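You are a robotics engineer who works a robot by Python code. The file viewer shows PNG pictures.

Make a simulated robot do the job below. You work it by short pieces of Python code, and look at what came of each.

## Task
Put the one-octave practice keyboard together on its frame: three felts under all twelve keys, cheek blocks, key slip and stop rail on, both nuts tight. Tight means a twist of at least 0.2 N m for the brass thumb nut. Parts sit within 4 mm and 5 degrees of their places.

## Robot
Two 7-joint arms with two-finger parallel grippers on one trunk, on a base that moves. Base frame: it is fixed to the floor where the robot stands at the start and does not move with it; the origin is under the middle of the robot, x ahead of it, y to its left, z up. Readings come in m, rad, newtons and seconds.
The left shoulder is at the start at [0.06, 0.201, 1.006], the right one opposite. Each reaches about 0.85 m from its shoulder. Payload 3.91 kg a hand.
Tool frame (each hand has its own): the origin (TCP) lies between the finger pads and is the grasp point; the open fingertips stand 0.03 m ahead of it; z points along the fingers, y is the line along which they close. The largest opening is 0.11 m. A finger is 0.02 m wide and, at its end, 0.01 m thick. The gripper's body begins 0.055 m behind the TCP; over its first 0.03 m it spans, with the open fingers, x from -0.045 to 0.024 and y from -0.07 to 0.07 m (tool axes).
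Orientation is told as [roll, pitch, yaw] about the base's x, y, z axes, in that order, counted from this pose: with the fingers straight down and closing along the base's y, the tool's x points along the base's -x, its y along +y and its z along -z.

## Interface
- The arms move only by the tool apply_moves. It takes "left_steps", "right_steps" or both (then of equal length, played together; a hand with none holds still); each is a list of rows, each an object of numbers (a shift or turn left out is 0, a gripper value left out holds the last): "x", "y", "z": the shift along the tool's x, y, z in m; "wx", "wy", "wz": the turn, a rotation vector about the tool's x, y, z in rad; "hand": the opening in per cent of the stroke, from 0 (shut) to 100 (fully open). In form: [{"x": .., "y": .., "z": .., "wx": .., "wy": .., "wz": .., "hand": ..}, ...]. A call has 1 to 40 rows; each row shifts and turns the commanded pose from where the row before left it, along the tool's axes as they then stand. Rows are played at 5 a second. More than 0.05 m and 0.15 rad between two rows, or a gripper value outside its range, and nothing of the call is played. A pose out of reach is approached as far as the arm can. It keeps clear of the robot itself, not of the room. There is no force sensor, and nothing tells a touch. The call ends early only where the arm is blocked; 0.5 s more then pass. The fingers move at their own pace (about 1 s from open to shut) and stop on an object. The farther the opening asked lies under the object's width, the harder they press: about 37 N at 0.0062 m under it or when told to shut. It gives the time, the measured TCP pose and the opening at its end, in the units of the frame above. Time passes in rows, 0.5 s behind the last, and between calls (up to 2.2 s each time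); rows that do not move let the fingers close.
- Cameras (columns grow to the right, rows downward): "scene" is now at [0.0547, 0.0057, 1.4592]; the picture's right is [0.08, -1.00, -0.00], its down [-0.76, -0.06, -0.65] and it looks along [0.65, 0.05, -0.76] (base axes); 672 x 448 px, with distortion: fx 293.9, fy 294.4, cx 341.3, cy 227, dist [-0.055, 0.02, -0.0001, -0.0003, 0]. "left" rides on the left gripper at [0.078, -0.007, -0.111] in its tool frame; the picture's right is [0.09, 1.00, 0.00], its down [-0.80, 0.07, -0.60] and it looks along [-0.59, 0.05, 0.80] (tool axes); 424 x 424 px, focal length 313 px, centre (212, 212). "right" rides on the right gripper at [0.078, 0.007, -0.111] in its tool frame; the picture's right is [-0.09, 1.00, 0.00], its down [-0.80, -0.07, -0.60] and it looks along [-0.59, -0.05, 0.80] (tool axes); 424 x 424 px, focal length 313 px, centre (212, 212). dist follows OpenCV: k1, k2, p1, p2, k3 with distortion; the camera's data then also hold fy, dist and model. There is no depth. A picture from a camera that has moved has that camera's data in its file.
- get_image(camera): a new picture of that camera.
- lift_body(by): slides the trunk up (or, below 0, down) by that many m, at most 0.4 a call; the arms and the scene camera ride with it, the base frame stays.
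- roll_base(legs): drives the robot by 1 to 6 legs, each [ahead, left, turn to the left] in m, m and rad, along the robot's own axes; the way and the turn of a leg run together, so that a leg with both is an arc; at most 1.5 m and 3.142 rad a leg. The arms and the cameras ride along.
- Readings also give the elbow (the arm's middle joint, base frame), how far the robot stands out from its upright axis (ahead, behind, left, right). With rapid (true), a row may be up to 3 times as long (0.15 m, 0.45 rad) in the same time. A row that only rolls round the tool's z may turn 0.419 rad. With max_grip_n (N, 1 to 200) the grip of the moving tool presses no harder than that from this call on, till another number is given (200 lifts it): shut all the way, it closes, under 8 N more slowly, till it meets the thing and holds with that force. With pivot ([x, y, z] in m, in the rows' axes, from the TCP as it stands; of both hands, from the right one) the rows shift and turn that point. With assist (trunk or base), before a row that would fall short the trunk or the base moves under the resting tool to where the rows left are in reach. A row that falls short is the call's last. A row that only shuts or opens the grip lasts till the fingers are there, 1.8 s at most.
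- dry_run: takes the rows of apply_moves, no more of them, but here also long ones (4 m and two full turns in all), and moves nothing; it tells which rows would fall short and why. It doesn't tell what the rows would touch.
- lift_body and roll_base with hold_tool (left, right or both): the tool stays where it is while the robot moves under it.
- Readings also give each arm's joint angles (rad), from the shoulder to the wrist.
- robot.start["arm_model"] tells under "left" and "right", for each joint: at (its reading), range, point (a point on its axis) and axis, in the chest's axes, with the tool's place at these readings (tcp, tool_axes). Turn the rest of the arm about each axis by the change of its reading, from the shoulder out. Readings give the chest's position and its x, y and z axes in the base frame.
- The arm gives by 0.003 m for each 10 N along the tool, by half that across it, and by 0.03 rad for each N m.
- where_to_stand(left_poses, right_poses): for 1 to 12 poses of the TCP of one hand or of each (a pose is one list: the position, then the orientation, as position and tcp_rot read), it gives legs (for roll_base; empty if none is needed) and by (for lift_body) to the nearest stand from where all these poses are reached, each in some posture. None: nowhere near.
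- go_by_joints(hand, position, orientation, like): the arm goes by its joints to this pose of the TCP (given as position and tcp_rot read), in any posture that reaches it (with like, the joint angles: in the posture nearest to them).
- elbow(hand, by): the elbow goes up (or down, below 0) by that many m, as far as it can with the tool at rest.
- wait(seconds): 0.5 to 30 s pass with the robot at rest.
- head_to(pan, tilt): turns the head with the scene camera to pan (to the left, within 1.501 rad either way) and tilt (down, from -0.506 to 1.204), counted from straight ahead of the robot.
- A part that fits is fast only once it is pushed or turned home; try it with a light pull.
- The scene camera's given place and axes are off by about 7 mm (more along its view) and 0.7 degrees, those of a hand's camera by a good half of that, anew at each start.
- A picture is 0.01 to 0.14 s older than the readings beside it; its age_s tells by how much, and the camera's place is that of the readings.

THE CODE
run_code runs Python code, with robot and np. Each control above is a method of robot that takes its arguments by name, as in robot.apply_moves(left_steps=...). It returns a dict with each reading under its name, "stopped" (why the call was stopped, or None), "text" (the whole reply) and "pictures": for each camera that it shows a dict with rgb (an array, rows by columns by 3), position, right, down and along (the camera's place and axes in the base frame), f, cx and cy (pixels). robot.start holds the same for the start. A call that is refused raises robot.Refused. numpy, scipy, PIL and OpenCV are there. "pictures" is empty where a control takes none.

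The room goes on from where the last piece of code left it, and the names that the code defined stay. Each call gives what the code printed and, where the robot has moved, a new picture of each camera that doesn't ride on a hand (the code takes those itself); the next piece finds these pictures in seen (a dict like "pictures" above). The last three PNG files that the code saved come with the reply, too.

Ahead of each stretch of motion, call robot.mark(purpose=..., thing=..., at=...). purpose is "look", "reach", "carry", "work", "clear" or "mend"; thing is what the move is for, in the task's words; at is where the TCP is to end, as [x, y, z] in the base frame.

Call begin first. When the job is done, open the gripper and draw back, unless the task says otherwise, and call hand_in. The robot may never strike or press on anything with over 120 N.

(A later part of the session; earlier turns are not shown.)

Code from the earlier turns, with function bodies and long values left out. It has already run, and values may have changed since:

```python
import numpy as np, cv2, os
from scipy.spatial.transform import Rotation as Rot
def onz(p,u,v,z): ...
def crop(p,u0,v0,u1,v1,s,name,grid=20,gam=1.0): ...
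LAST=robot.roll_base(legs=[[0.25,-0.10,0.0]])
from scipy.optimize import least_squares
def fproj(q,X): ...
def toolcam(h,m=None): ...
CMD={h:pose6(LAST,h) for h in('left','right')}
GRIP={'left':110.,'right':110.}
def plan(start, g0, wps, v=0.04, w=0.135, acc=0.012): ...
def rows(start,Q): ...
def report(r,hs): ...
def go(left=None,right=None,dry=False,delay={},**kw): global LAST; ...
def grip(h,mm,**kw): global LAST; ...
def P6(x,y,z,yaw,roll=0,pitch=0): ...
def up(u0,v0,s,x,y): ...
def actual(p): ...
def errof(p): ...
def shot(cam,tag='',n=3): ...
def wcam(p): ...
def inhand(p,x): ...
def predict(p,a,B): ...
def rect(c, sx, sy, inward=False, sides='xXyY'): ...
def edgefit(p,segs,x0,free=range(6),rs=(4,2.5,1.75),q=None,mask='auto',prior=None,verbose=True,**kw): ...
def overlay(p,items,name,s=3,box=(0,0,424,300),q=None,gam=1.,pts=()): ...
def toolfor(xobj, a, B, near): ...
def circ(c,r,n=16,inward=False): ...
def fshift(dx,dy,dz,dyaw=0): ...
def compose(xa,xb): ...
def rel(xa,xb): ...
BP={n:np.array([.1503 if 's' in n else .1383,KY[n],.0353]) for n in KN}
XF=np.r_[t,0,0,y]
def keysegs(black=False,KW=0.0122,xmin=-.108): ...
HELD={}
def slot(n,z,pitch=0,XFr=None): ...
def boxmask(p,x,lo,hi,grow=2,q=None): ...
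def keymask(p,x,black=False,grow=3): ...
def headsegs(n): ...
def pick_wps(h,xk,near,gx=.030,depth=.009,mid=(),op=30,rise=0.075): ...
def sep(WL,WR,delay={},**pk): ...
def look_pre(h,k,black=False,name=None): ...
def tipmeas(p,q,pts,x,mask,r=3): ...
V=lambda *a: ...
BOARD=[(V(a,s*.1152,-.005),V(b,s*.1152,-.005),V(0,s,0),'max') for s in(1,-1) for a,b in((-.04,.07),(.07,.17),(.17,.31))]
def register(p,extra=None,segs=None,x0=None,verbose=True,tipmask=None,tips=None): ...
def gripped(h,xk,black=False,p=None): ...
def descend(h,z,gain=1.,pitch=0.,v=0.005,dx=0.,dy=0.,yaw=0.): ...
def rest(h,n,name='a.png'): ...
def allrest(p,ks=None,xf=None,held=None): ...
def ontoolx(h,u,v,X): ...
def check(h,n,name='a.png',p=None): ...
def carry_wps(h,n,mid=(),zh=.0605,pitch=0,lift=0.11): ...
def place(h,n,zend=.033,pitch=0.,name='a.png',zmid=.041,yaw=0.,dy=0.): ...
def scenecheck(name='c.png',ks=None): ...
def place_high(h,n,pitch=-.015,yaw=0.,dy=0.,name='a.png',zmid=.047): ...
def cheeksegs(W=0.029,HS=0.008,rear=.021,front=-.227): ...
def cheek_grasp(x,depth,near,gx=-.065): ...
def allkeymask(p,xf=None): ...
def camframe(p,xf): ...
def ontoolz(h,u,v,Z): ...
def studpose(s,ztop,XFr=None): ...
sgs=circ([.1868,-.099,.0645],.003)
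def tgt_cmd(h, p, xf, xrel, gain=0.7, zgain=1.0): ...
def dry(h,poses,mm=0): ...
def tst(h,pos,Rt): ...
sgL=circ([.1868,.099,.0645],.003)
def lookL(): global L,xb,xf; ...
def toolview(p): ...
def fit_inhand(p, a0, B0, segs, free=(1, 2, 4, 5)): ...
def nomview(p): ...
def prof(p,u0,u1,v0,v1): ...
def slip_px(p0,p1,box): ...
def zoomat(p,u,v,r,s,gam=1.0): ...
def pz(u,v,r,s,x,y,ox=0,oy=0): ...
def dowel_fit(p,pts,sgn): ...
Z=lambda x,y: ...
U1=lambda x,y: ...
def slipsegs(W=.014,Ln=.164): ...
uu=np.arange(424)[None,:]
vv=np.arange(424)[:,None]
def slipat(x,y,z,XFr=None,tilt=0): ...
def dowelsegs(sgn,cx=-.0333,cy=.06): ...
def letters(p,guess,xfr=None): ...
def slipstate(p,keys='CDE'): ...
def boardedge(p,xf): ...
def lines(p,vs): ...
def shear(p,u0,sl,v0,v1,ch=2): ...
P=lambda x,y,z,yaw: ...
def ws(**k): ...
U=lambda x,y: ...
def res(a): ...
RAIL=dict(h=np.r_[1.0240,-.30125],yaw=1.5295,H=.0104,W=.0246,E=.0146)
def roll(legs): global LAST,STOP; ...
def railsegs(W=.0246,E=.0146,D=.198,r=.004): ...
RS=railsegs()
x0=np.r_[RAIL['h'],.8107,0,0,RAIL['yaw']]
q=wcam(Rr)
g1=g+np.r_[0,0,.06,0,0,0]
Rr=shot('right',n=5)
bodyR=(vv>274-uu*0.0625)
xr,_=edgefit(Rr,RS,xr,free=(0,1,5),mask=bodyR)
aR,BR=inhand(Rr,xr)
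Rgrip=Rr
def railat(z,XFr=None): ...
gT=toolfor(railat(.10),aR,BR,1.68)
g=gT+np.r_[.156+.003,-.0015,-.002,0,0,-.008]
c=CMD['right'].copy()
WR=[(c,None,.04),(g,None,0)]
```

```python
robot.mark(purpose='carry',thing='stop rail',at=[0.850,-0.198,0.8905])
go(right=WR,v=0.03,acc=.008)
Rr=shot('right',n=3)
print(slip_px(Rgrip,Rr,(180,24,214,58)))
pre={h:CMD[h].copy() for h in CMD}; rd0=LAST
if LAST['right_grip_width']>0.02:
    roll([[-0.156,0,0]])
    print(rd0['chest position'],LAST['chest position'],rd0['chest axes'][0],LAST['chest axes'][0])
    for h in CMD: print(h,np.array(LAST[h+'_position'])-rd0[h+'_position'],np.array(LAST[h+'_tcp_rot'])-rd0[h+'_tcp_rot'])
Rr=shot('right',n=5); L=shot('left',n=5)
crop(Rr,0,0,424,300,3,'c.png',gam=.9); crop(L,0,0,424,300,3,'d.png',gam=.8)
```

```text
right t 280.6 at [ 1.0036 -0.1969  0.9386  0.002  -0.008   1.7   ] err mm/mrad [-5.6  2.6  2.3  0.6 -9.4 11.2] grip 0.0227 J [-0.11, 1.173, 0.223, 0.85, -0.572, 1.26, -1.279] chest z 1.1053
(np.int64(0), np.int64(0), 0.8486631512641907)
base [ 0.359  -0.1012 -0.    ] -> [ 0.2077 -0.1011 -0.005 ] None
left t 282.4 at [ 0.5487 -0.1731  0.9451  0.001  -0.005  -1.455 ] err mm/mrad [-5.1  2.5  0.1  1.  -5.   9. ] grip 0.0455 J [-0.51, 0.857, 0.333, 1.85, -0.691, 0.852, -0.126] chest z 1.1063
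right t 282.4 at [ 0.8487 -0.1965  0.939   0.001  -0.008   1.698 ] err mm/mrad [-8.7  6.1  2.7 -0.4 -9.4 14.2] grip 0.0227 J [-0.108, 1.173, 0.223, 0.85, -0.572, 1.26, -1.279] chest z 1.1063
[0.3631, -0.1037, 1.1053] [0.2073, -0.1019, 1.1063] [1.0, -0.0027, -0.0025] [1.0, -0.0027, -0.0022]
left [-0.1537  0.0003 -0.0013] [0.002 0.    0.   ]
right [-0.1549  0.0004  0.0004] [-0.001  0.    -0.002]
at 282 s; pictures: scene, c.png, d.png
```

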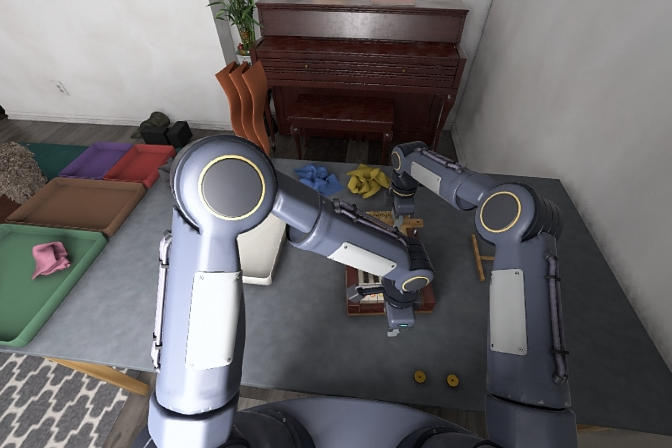

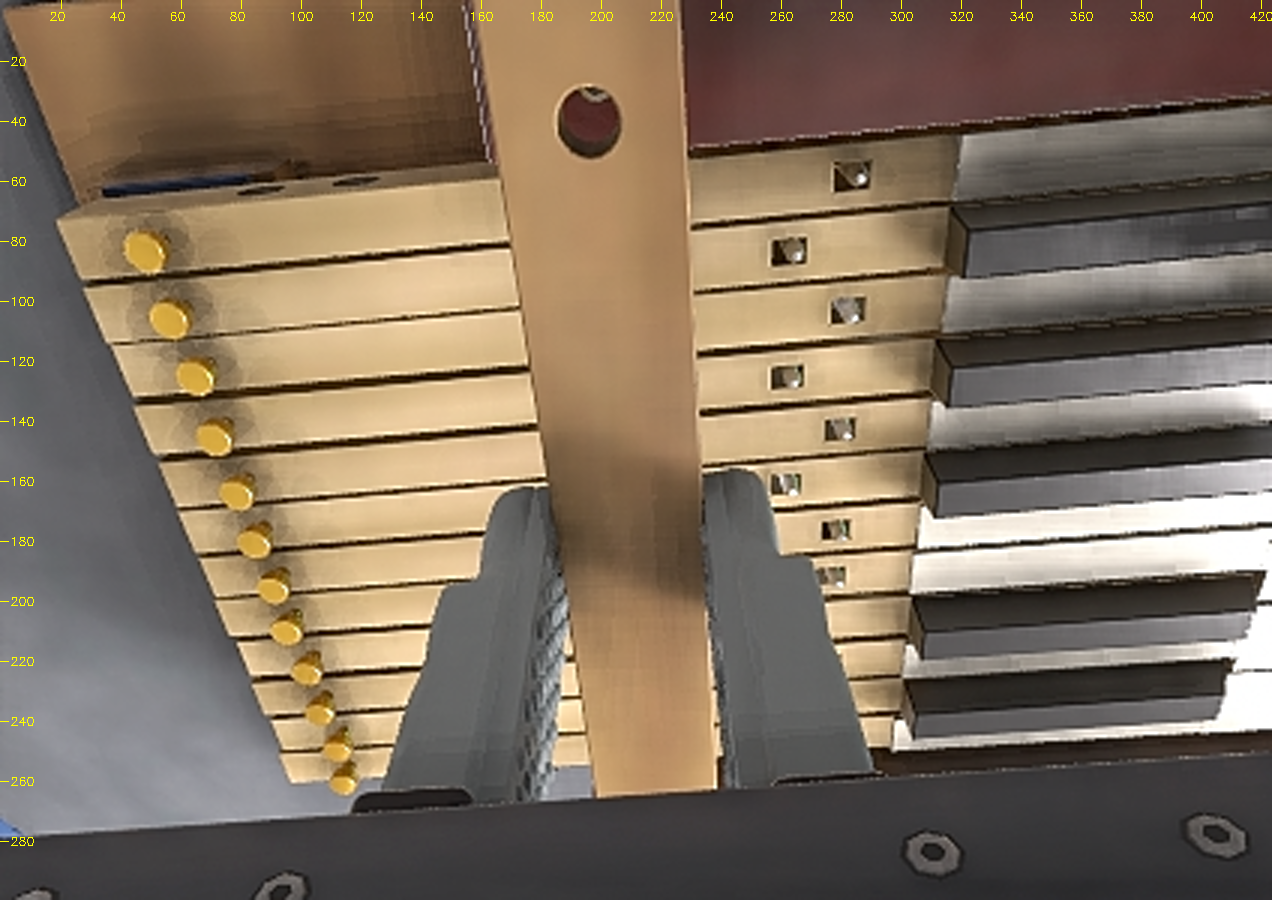

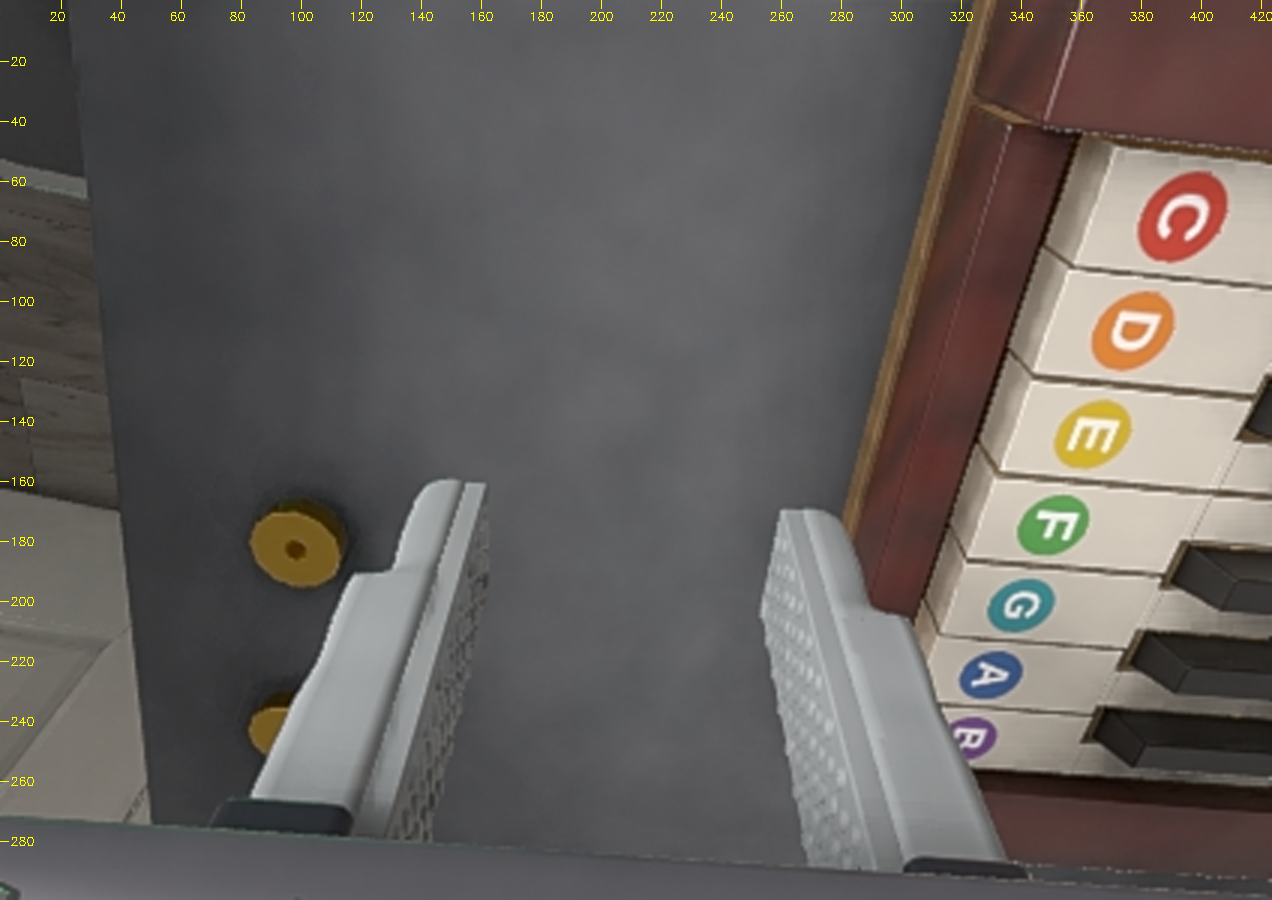

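```python
for h in CMD: CMD[h]=pre[h]+np.r_[-.1555,.0005,0,0,0,0]
Rr['cmd']=CMD['right'].copy(); L['cmd']=CMD['left'].copy(); print(errof(Rr)*1000,errof(L)*1000)
Bq=np.diag([-1.,1,-1])
def railview(p):
    c=toolcam(p['cam']); q=dict(p); q.update({k:Bq@c[k] for k in('position','right','down','along')}); q.update(f=c['f'],cx=212.,cy=212.); return q
x0=np.r_[Bq@aR,Rot.from_matrix(Bq@BR).as_euler('xyz')]; print(x0)
xh,(m,e)=edgefit(Rr,RS,x0,free=(0,1,5),q=railview(Rr),mask=bodyR)
xh,(m,e)=edgefit(Rr,railsegs(W=.024),x0,free=(0,1,2,5),q=railview(Rr),mask=bodyR)
xb=predict(Rr,aR,BR); bm=boxmask(Rr,xb,(-.015,-.0125,-.011),(.213,.0125,0),grow=3)
xf=register(Rr,allkeymask(Rr)|bm,tipmask=bm,segs=BOARD); print(xf-XF); print(rel(xf,xb)*1000)
TP=sum([rect(BP[n],.001,.001) for n in BP],[])
overlay(Rr,[(RS,xb),(sgs+sgL+TP,xf)],'o.png',s=4,box=(100,0,400,280))
crop(L,70,155,125,210,18,'c.png',grid=5,gam=.6)
```

```text
[-5.9461  2.7004  2.9579  0.0289 -8.637   8.4056] [-0.317   0.268   0.4453  0.3467 -3.6843  3.0355]
[-0.0632  0.0004 -0.0206 -0.0014 -0.0014 -0.0132]
fit [-0.0631  0.0003 -0.0206 -0.0014 -0.0014 -0.0112] n 189 med|e| 0.37 inl 0.56 sd [0.11 0.03 0.61]
fit [-0.0635  0.0004 -0.0181 -0.0014 -0.0014 -0.0121] n 191 med|e| 0.31 inl 0.63 sd [0.07 0.03 0.22 0.62]
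reg n 2 tips 7 med 0.19 tip rms 0.18 sd [0.08 0.2  0.28 0.94]
[-0.0019  0.0012  0.0005  0.      0.     -0.0003]
[ 186.4064  -98.1596   99.9372    0.1428   -8.6359 1571.5114]
at 282 s; pictures: o.png, c.png
```

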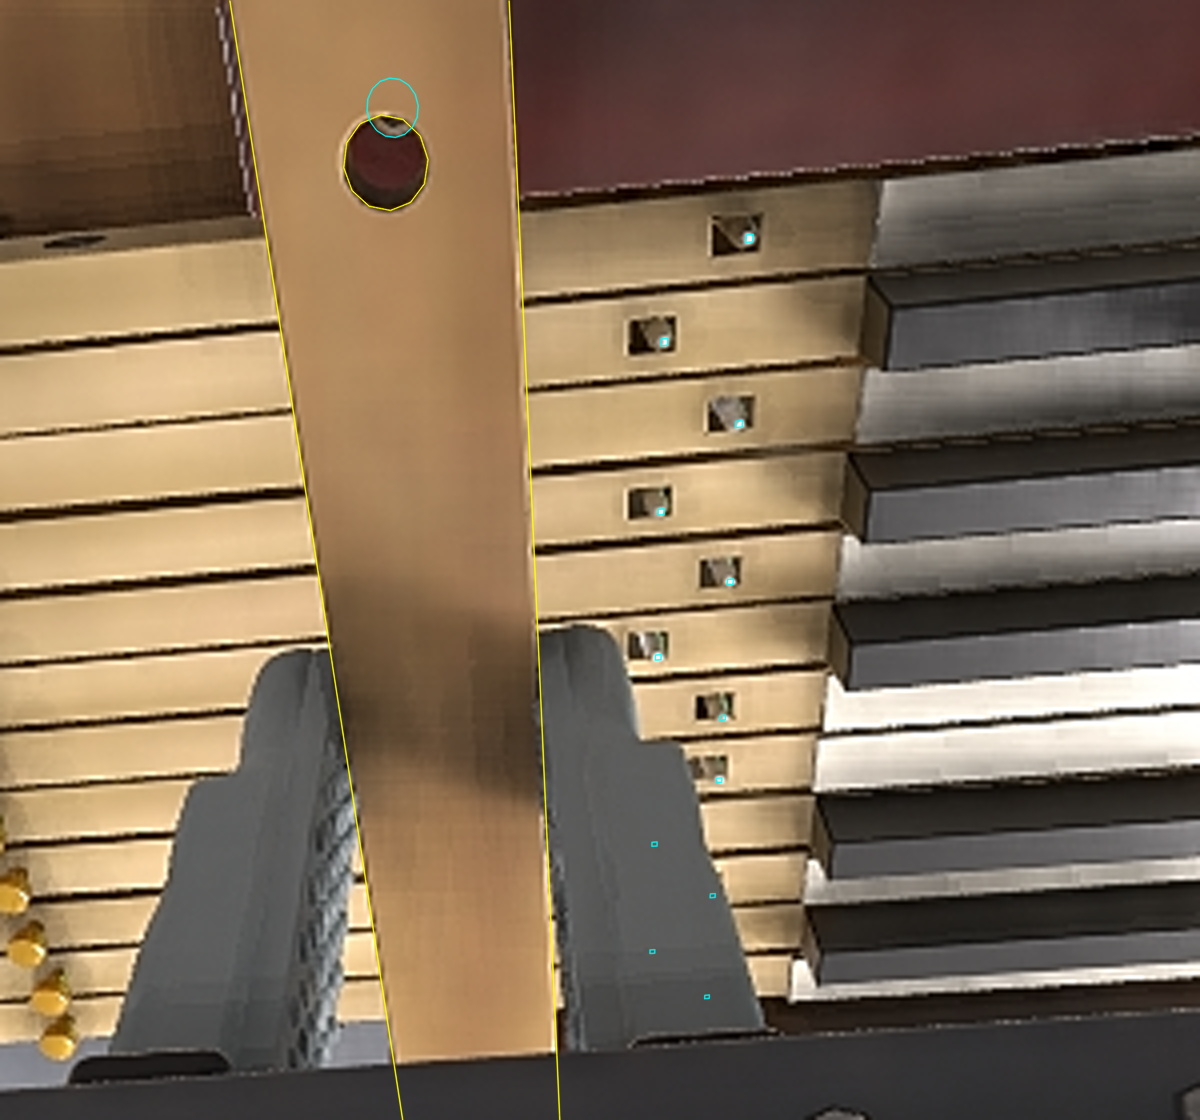

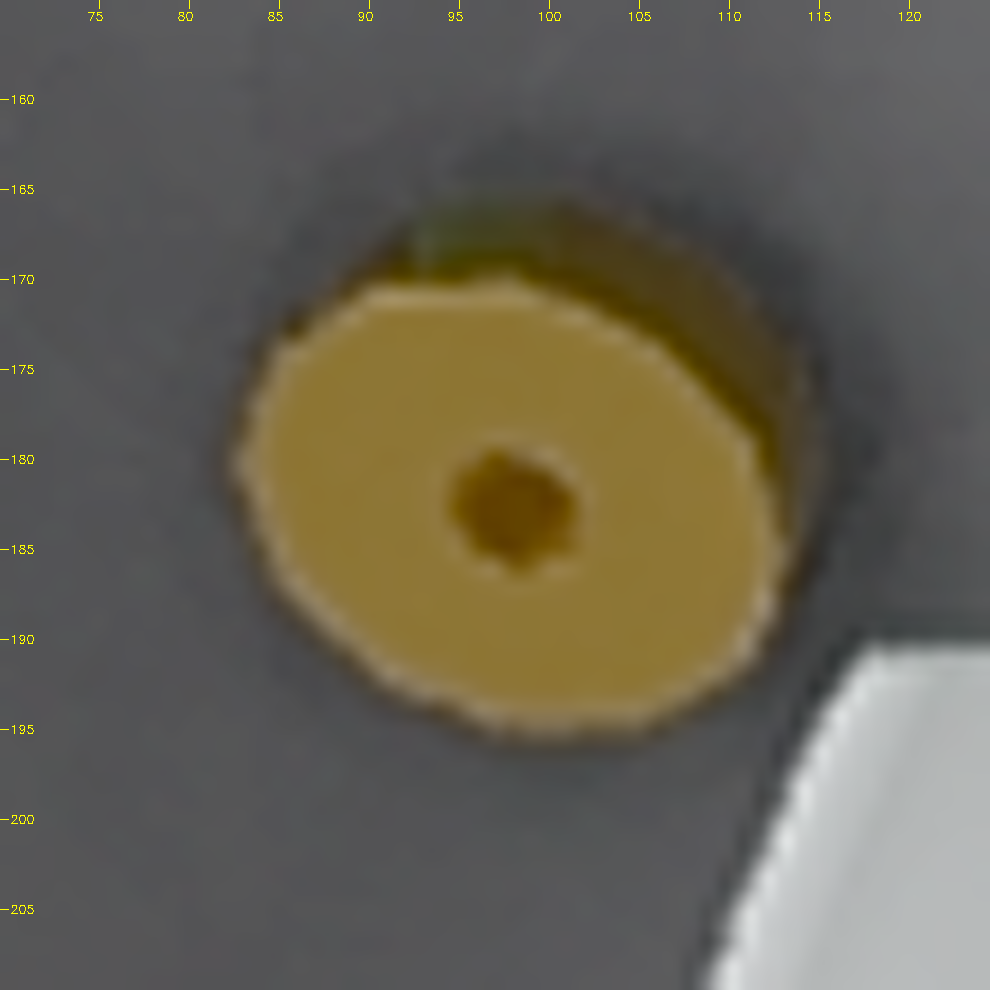

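```python
def polysegs(R_,n=12,z=0,hole=None):
    a_=(np.arange(n+1)+.5)*2*np.pi/n; P_=np.c_[R_*np.cos(a_),R_*np.sin(a_),np.full(n+1,z)]
    sg=[(P_[i],P_[i+1],V(np.cos(a_[i]+np.pi/n),np.sin(a_[i]+np.pi/n),0),'max') for i in range(n)]
    return sg+(circ([0,0,z],hole,8,True) if hole else [])
U=lambda x,y:np.array(up(70,155,18,x,y)); q=wcam(L)
top=[(372,283),(520,275),(662,340),(757,440),(788,555),(757,667),(645,733),(500,733),(378,688),(275,592),(228,465),(273,348)]
bot={0:(415,228),1:(565,203),2:(715,262),3:(810,365)}
def res(a):
    cx,cy,H,R_,ph=a; P_=lambda k,z:np.r_[cx+R_*np.cos(ph-k*np.pi/6),cy+R_*np.sin(ph-k*np.pi/6),.8003+z]
    return np.r_[(fproj(q,np.array([P_(k,H) for k in range(12)]))-np.array([U(*t_) for t_ in top])).ravel(),(fproj(q,np.array([P_(k,0) for k in bot]))-np.array([U(*t_) for t_ in bot.values()])).ravel()]
best=min((least_squares(res,[.466,-.255,.01,.014,ph],x_scale=.001) for ph in(1,1.5,2,2.5)),key=lambda s:s.cost); print(best.x*1000,np.abs(best.fun).max())
N1=best.x.copy(); print('flat normals (mod 30deg)',(N1[4]+np.pi/12)%(np.pi/6))
print('hole',np.linalg.norm(onz(q,*U(447,505),.8003+N1[2])-onz(q,*U(582,518),.8003+N1[2])))
```

```text
[ 462.8872 -260.2273    7.5522   13.8661 2079.833 ] 1.0052104667229855
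flat normals (mod 30deg) 0.2472372406087895
hole 0.006709392697543241
at 282 s; pictures: none, as the robot has not moved
```

```python
BR=Bq@Rot.from_euler('xyz',[-.0014,-.0014,-.0118]).as_matrix(); aR=np.r_[.06315,.00035,.0203]; HELD['right']={'a':aR,'B':BR}
g,d=tgt_cmd('right',Rr,xf,[.1868,-.099,.078,0,-.005,np.pi/2],gain=0.7); print(d*1000)
hL=P6(N1[0]+.0008,N1[1]-.001,0.868,-1.324-.002); gN=hL.copy(); gN[2]=.8285
WL=[(P6(N1[0]+.02,N1[1]+.015,0.905,-1.35),42,.03),(hL,42,0)]
go(left=WL+[(gN,42,0)],right=[(g,None,0)],dry=True)
```

```text
[  0.5563  -0.7964 -22.4324  -0.0498   3.6026  -2.1012]
8 rows: every row is in reach
at 282 s; pictures: scene
```

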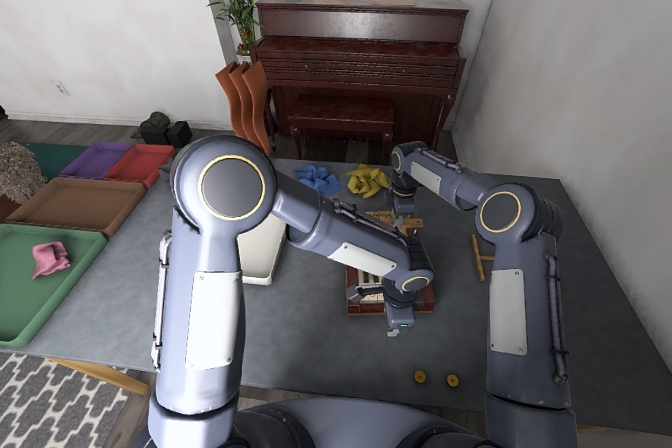

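```python
robot.mark(purpose='carry',thing='stop rail',at=[0.849,-0.197,0.8905])
go(left=WL,right=[(g,None,0)],v=0.025,acc=.006)
def lookR(show=True):
    global Rr,xb,xf
    Rr=shot('right',n=5); xb=predict(Rr,aR,BR); bm=boxmask(Rr,xb,(-.015,-.0125,-.011),(.213,.0125,0),grow=3)
    xf=register(Rr,allkeymask(Rr)|bm,tipmask=bm,segs=BOARD,x0=XF+[-.001,.001,0,0,0,0]); r=rel(xf,xb); far=rel(xf,compose(xb,np.r_[.198,0,0,0,0,0]))
    print((xf-XF)*1000,'near',(r-[.1868,-.099,0,0,0,np.pi/2])*1000,'far',(far[:3]-[.1868,.099,0])*1000,'track',errof(Rr)*1000)
    edgefit(Rr,RS,np.r_[Bq@aR,Rot.from_matrix(Bq@BR).as_euler('xyz')],free=(0,1,5),q=railview(Rr),mask=bodyR)
    if show:
        overlay(Rr,[(RS,xb),(sgs+sgL+TP,xf)],'o.png',s=4,box=(100,0,400,280))
        overlay(Rr,[(circ([0,0,0],.004)+circ([0,0,-.01],.004),xb),(sgs,xf)],'c.png',s=20,box=(175,15,220,60),gam=.7)
lookR()
L=shot('left',n=5); crop(L,100,60,330,290,5,'d.png',gam=.7)
```

```text
left t 284.6 at [ 0.4639 -0.2613  0.8672  0.      0.003  -1.324 ] err mm/mrad [ 0.2 -0.1 -0.8  0.   3.   2. ] grip 0.0429 J [-0.84, 1.134, 0.241, 1.78, -0.702, 0.672, 0.302] chest z 1.1063
right t 284.6 at [ 0.8501 -0.1973  0.9158  0.002  -0.008   1.698 ] err mm/mrad [ -3.9   2.2   1.9   0.7 -11.9  10.7] grip 0.0227 J [-0.098, 1.208, 0.216, 0.852, -0.578, 1.222, -1.279] chest z 1.1063
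reg n 6 tips 6 med 0.27 tip rms 0.16 sd [0.08 0.2  0.27 0.84]
[-1.0109  0.8046  0.9747  0.      0.     -1.4826] near [ 0.0887  0.4424 77.1469  0.9051 -8.1578  3.2106] far [-0.547   0.4348 78.7621] track [ -5.0097   2.2558   2.8039   0.8817 -10.7245   9.8146]
fit [-0.0631  0.0003 -0.0203 -0.0014 -0.0014 -0.0109] n 189 med|e| 0.36 inl 0.62 sd [0.08 0.03 0.6 ]
at 285 s; pictures: scene, o.png, c.png, d.png
```

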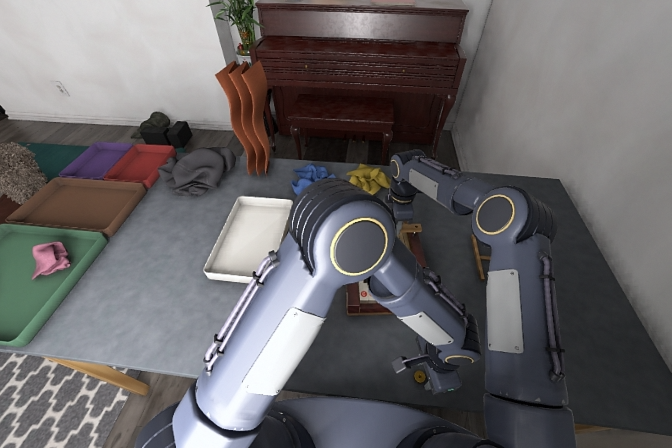

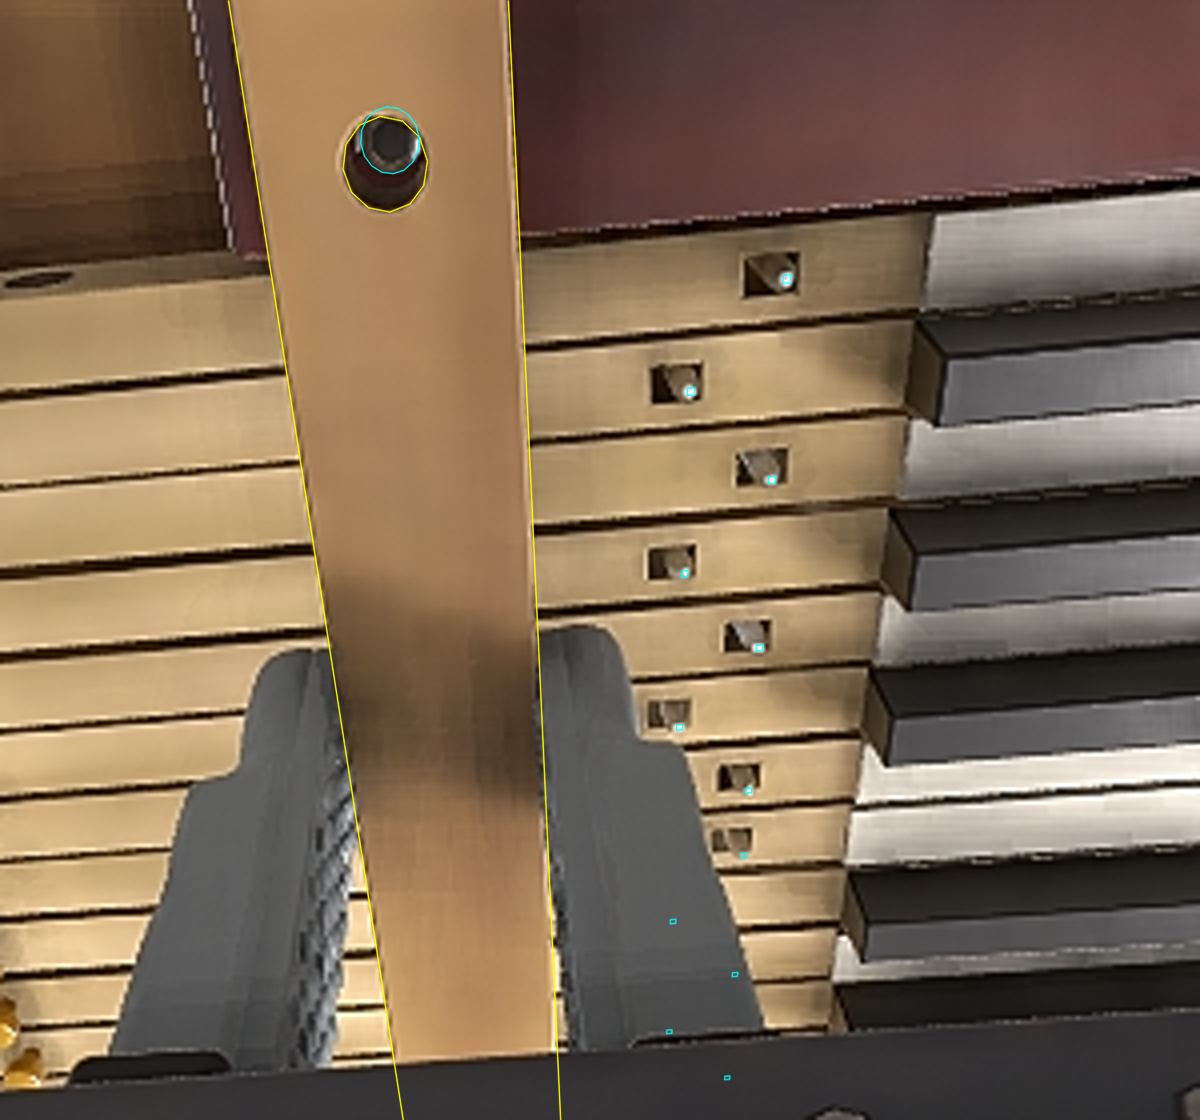

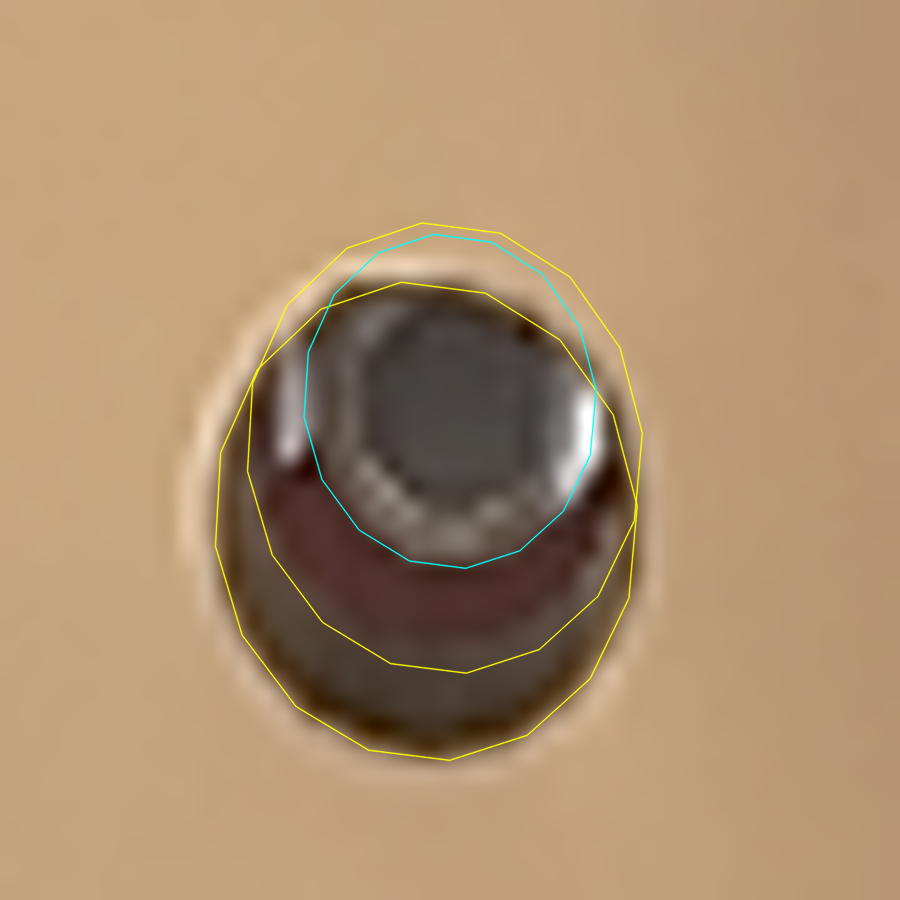

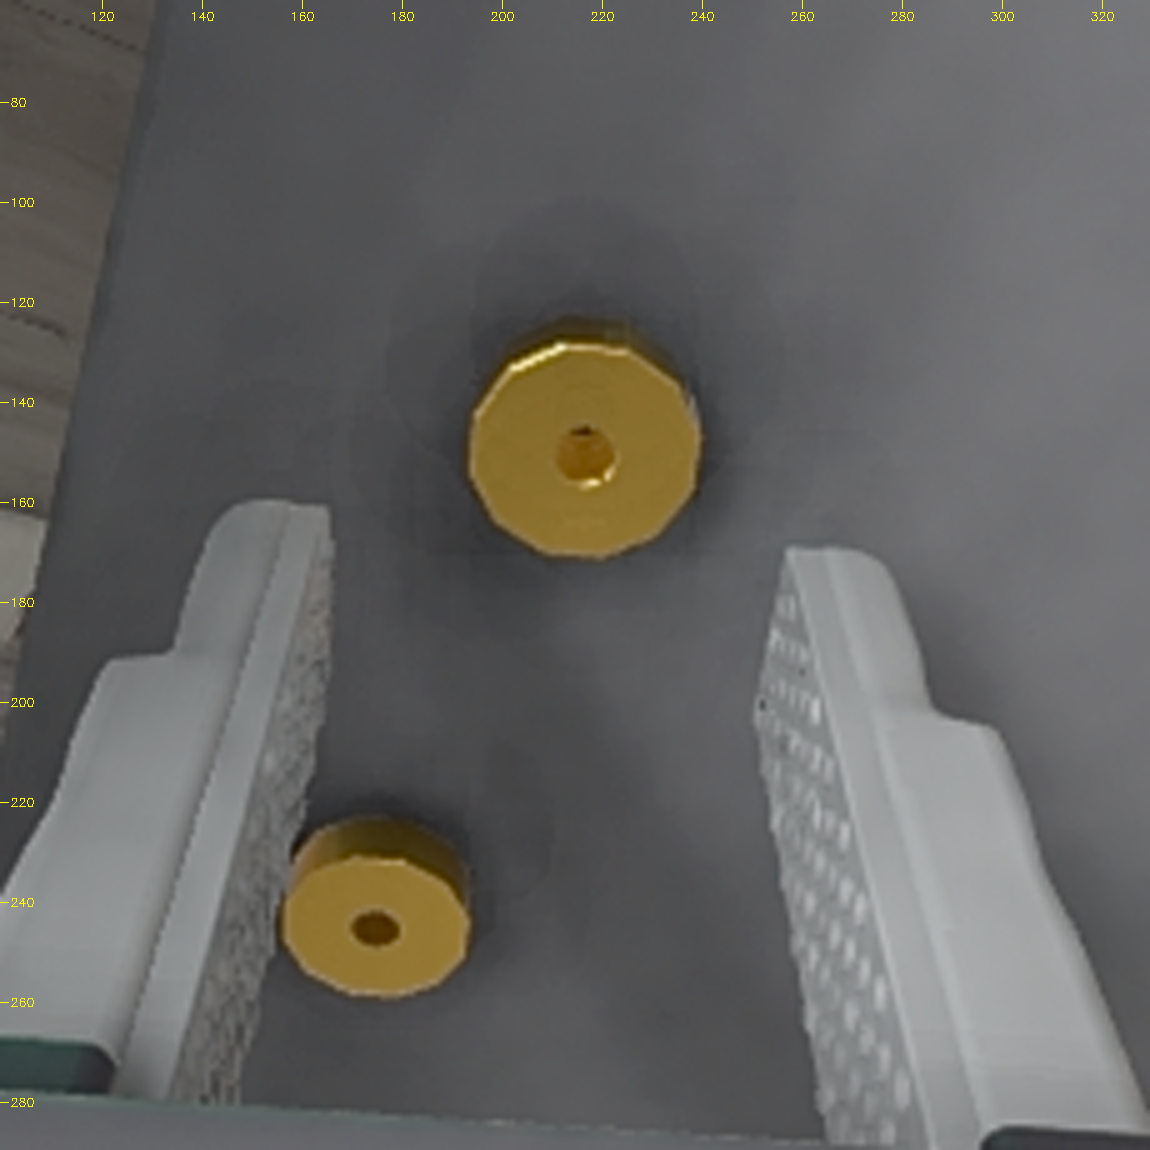

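```python
NS=polysegs(.0139)
xn0=np.r_[N1[0],N1[1],.8085,0,0,0.247]
xn,_=edgefit(L,NS,xn0,free=(0,1,5)); xn_,_=edgefit(L,NS,xn,free=(0,1,2,5))
ql=wcam(L); U=lambda x,y:np.array(up(100,60,5,x,y))
print('hole tri',onz(ql,*U(586,457),.8085),onz(ql,*U(586,457),.8105))
for H in(.008,.009,.010):
    t_=onz(ql,*U(590,341),.8003+H); print(H,(t_-onz(ql,*U(590,316),.8003))*1000)
    t_=onz(ql,*U(378,854),.8003+H); print('  n2',(t_-onz(ql,*U(378,817),.8003))*1000, onz(ql,*U(375,929),.8003+H))
```

```text
fit [ 0.4667 -0.2577  0.8085  0.      0.      0.2596] n 40 med|e| 0.12 inl 0.9 sd [ 0.06  0.06 15.04]
fit [ 0.4673 -0.2591  0.8052  0.      0.      0.2539] n 39 med|e| 0.06 inl 0.95 sd [ 0.08  0.2   0.45 24.18]
hole tri [ 0.4671 -0.2579  0.8085] [ 0.4668 -0.2571  0.8105]
0.008 [-0.1319  0.0608  8.    ]
  n2 [0.7882 0.0473 8.    ] [ 0.4635 -0.3368  0.8083]
0.009 [-0.2746  0.4164  9.    ]
  n2 [0.6611 0.8729 9.    ] [ 0.4634 -0.3359  0.8093]
0.01 [-0.4174  0.7719 10.    ]
  n2 [ 0.534   1.6986 10.    ] [ 0.4632 -0.335   0.8103]
at 285 s; pictures: none, as the robot has not moved
```

```python
e=errof(L); gN=P6(xn[0]-e[0],xn[1]-e[1],.8290,-1.318); print(gN)
gN1=gN.copy(); gN1[2]+=.02
g=CMD['right']+fshift(0,-.0004,-.009,-.003); g1=g.copy(); g1[2]+=.0075
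go(left=[(gN1,38,.01),(gN,38,0)],right=[(g1,None,.0005),(g,None,0)],v=0.006,acc=.002) if False else None
QL=plan(CMD['left'],GRIP['left'],[(gN1,38,.01),(gN,38,0)],v=.015,acc=.004); QR=plan(CMD['right'],GRIP['right'],[(g1,None,.0005),(g,None,0)],v=.002,acc=.0015)
def playQ(Qs,**kw):
    global LAST
    n=max(len(q) for q in Qs.values()); Qs={h:np.vstack([q]+[q[-1:]]*(n-len(q))) for h,q in Qs.items()}
    for i in range(0,n,40):
        LAST=robot.apply_moves(**{h+'_steps':rows(CMD[h],Qs[h][i:i+40]) for h in Qs},**kw)
        for h in Qs: q=Qs[h][i:i+40][-1]; CMD[h]=q[:6].copy(); GRIP[h]=q[6]
        if LAST['stopped']: break
    report(LAST,Qs); return LAST
print(len(QL),len(QR))
playQ({'left':QL,'right':QR})
lookR()
L=shot('left',n=5); xn2,_=edgefit(L,NS,xn,free=(0,1,5)); print(inhand(L,xn2)[0]*1000,errof(L)*1000)
overlay(L,[(NS,xn2)],'d.png',s=7,box=(130,120,300,280),gam=.7)
```

```text
[ 0.4662 -0.2577  0.829   0.      0.     -1.318 ]
7 6
left t 286.3 at [ 0.4651 -0.2583  0.8306 -0.004  -0.007  -1.316 ] err mm/mrad [-1.1 -0.6  1.6 -4.  -7.   2. ] grip 0.038 J [-0.848, 1.216, 0.185, 1.773, -0.74, 0.576, 0.332] chest z 1.1063
right t 286.3 at [ 0.8505 -0.1975  0.908   0.002  -0.008   1.698 ] err mm/mrad [ -3.6   2.4   3.1   0.7 -11.9  13.7] grip 0.0227 J [-0.093, 1.22, 0.213, 0.852, -0.581, 1.208, -1.279] chest z 1.1063
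reg n 10 tips 6 med 0.12 tip rms 0.18 sd [0.07 0.2  0.23 0.78]
[-0.9016  0.9708  0.3689  0.      0.     -1.8347] near [ 0.3548 -0.2273 69.1534  1.0475 -8.2426  4.1111] far [-0.4592 -0.2357 70.7854] track [ -4.6657   2.1085   3.2099   1.0231 -10.811   13.3634]
fit [-0.0631  0.0002 -0.0203 -0.0014 -0.0014 -0.0109] n 189 med|e| 0.32 inl 0.62 sd [0.07 0.03 0.62]
fit [ 0.467  -0.2585  0.8085  0.      0.      0.2419] n 50 med|e| 0.17 inl 0.96 sd [ 0.05  0.05 21.8 ]
[-0.9307  0.8771 22.1644] [-0.2682  0.0799  1.6612 -2.8523 -5.5858  1.271 ]
at 286 s; pictures: scene, o.png, c.png, d.png
```

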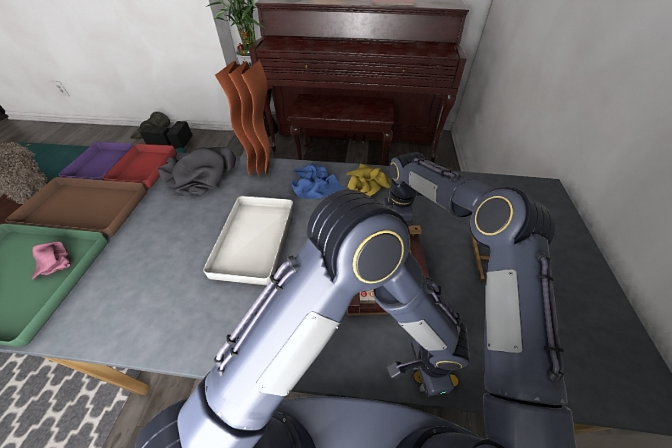

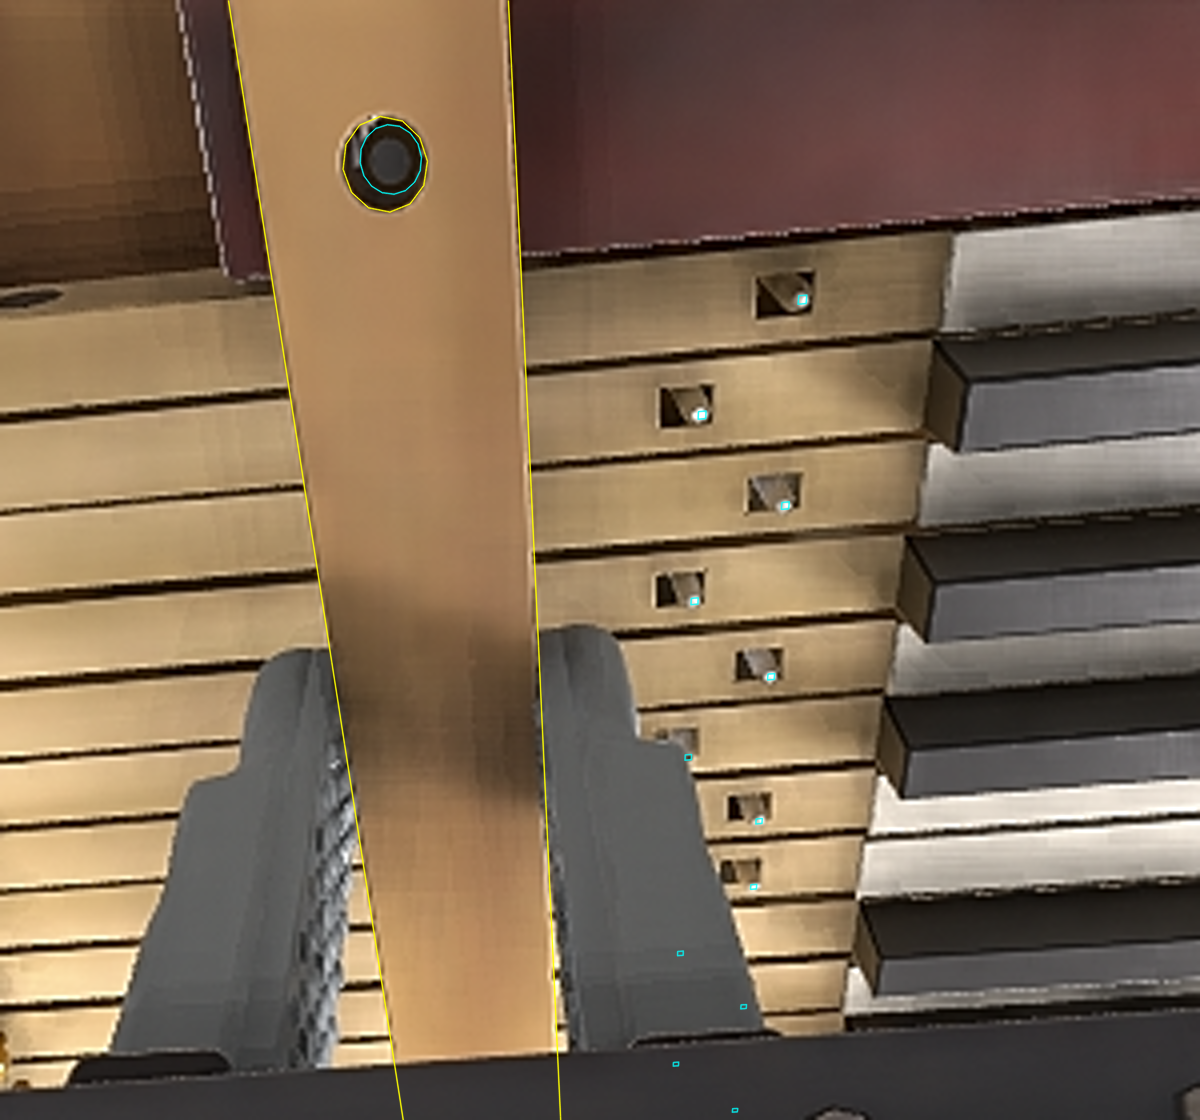

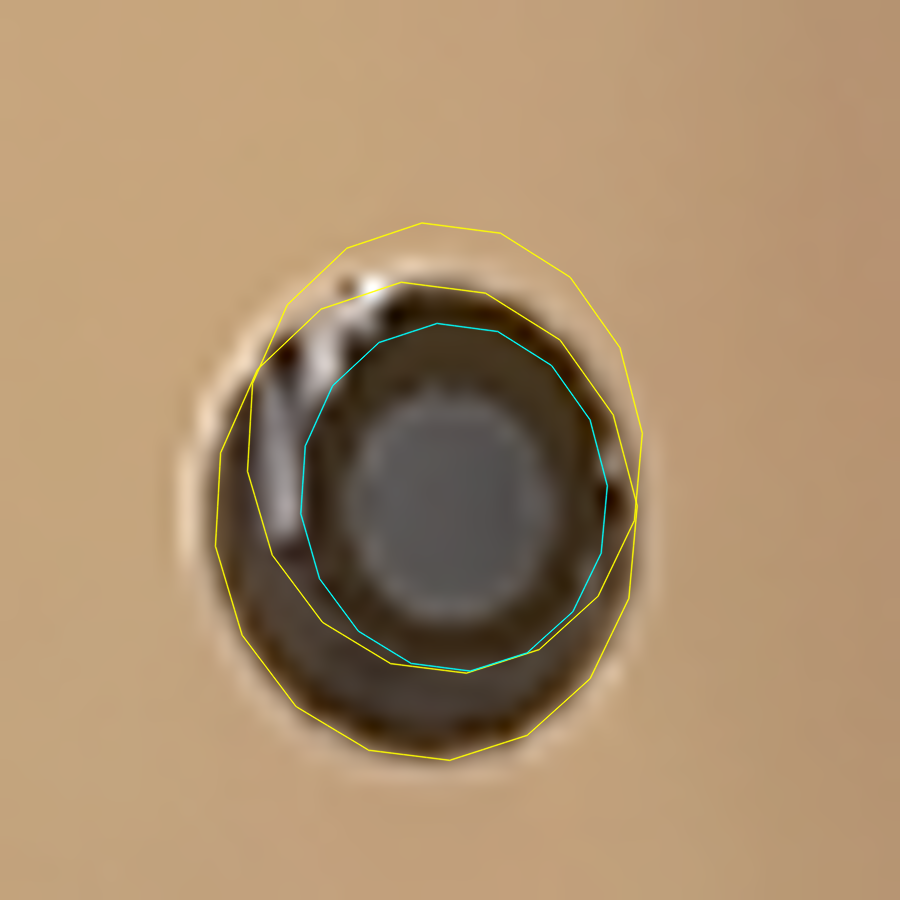

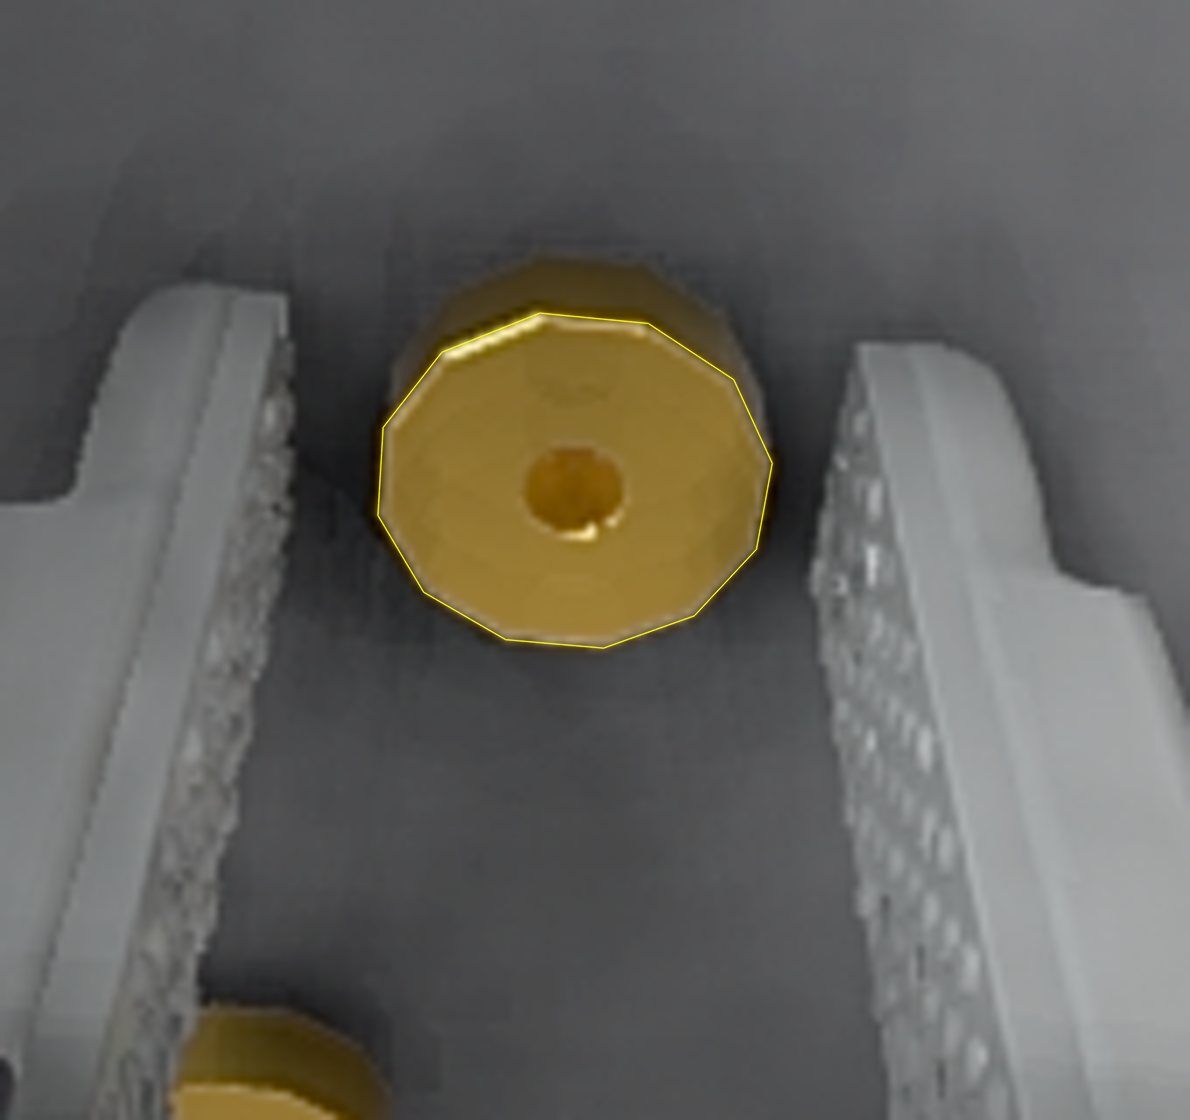

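```python
t,R=actual(L); aN=inhand(L,xn2)[0]
gN=CMD['left'].copy(); gN[:3]+=R@np.r_[aN[0],aN[1]-.0002,0]*0.9+[0,0,-.0016]; gN[3]+=.002; gN[4]+=.004
g=CMD['right']+fshift(0,0,-.0165,0); g[4]+=.004
QL=plan(CMD['left'],GRIP['left'],[(gN,38,0)],v=.002,acc=.002); QR=plan(CMD['right'],GRIP['right'],[(g,None,0)],v=.004,acc=.002)
playQ({'left':QL,'right':QR})
lookR()
L=shot('left',n=5); xn2,_=edgefit(L,NS,xn2,free=(0,1,5)); print(inhand(L,xn2)[0]*1000,errof(L)*1000)
```

```text
left t 287.6 at [ 0.4683 -0.2577  0.8301 -0.001   0.002  -1.316 ] err mm/mrad [ 1.3  0.7  2.7 -3.  -2.   2. ] grip 0.038 J [-0.848, 1.222, 0.187, 1.765, -0.737, 0.586, 0.328] chest z 1.1063
right t 287.6 at [ 0.8508 -0.1963  0.8911  0.004   0.002   1.69  ] err mm/mrad [-3.3  3.6  2.7  2.7 -5.9  5.7] grip 0.0227 J [-0.093, 1.25, 0.201, 0.848, -0.588, 1.183, -1.265] chest z 1.1063
reg n 13 tips 6 med 0.16 tip rms 0.14 sd [0.06 0.19 0.2  0.76]
[-0.2183  0.4167  0.5635  0.      0.     -2.2024] near [-0.4786  0.5462 53.0461  2.0131  1.7167 -4.479 ] far [ 0.4082  0.5439 52.7062] track [-4.3662  2.4284  3.1691  2.1062 -4.8637  4.4066]
fit [-0.0628  0.0002 -0.0203 -0.0014 -0.0014 -0.0067] n 189 med|e| 0.38 inl 0.65 sd [0.1  0.03 0.72]
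fit [ 0.4674 -0.2583  0.8085  0.      0.      0.2429] n 50 med|e| 0.13 inl 1.0 sd [ 0.05  0.05 19.77]
[-0.6594 -0.093  21.5818] [ 0.3486  0.6704  2.6808 -2.4786 -0.824   1.1645]
at 288 s; pictures: scene, o.png, c.png
```

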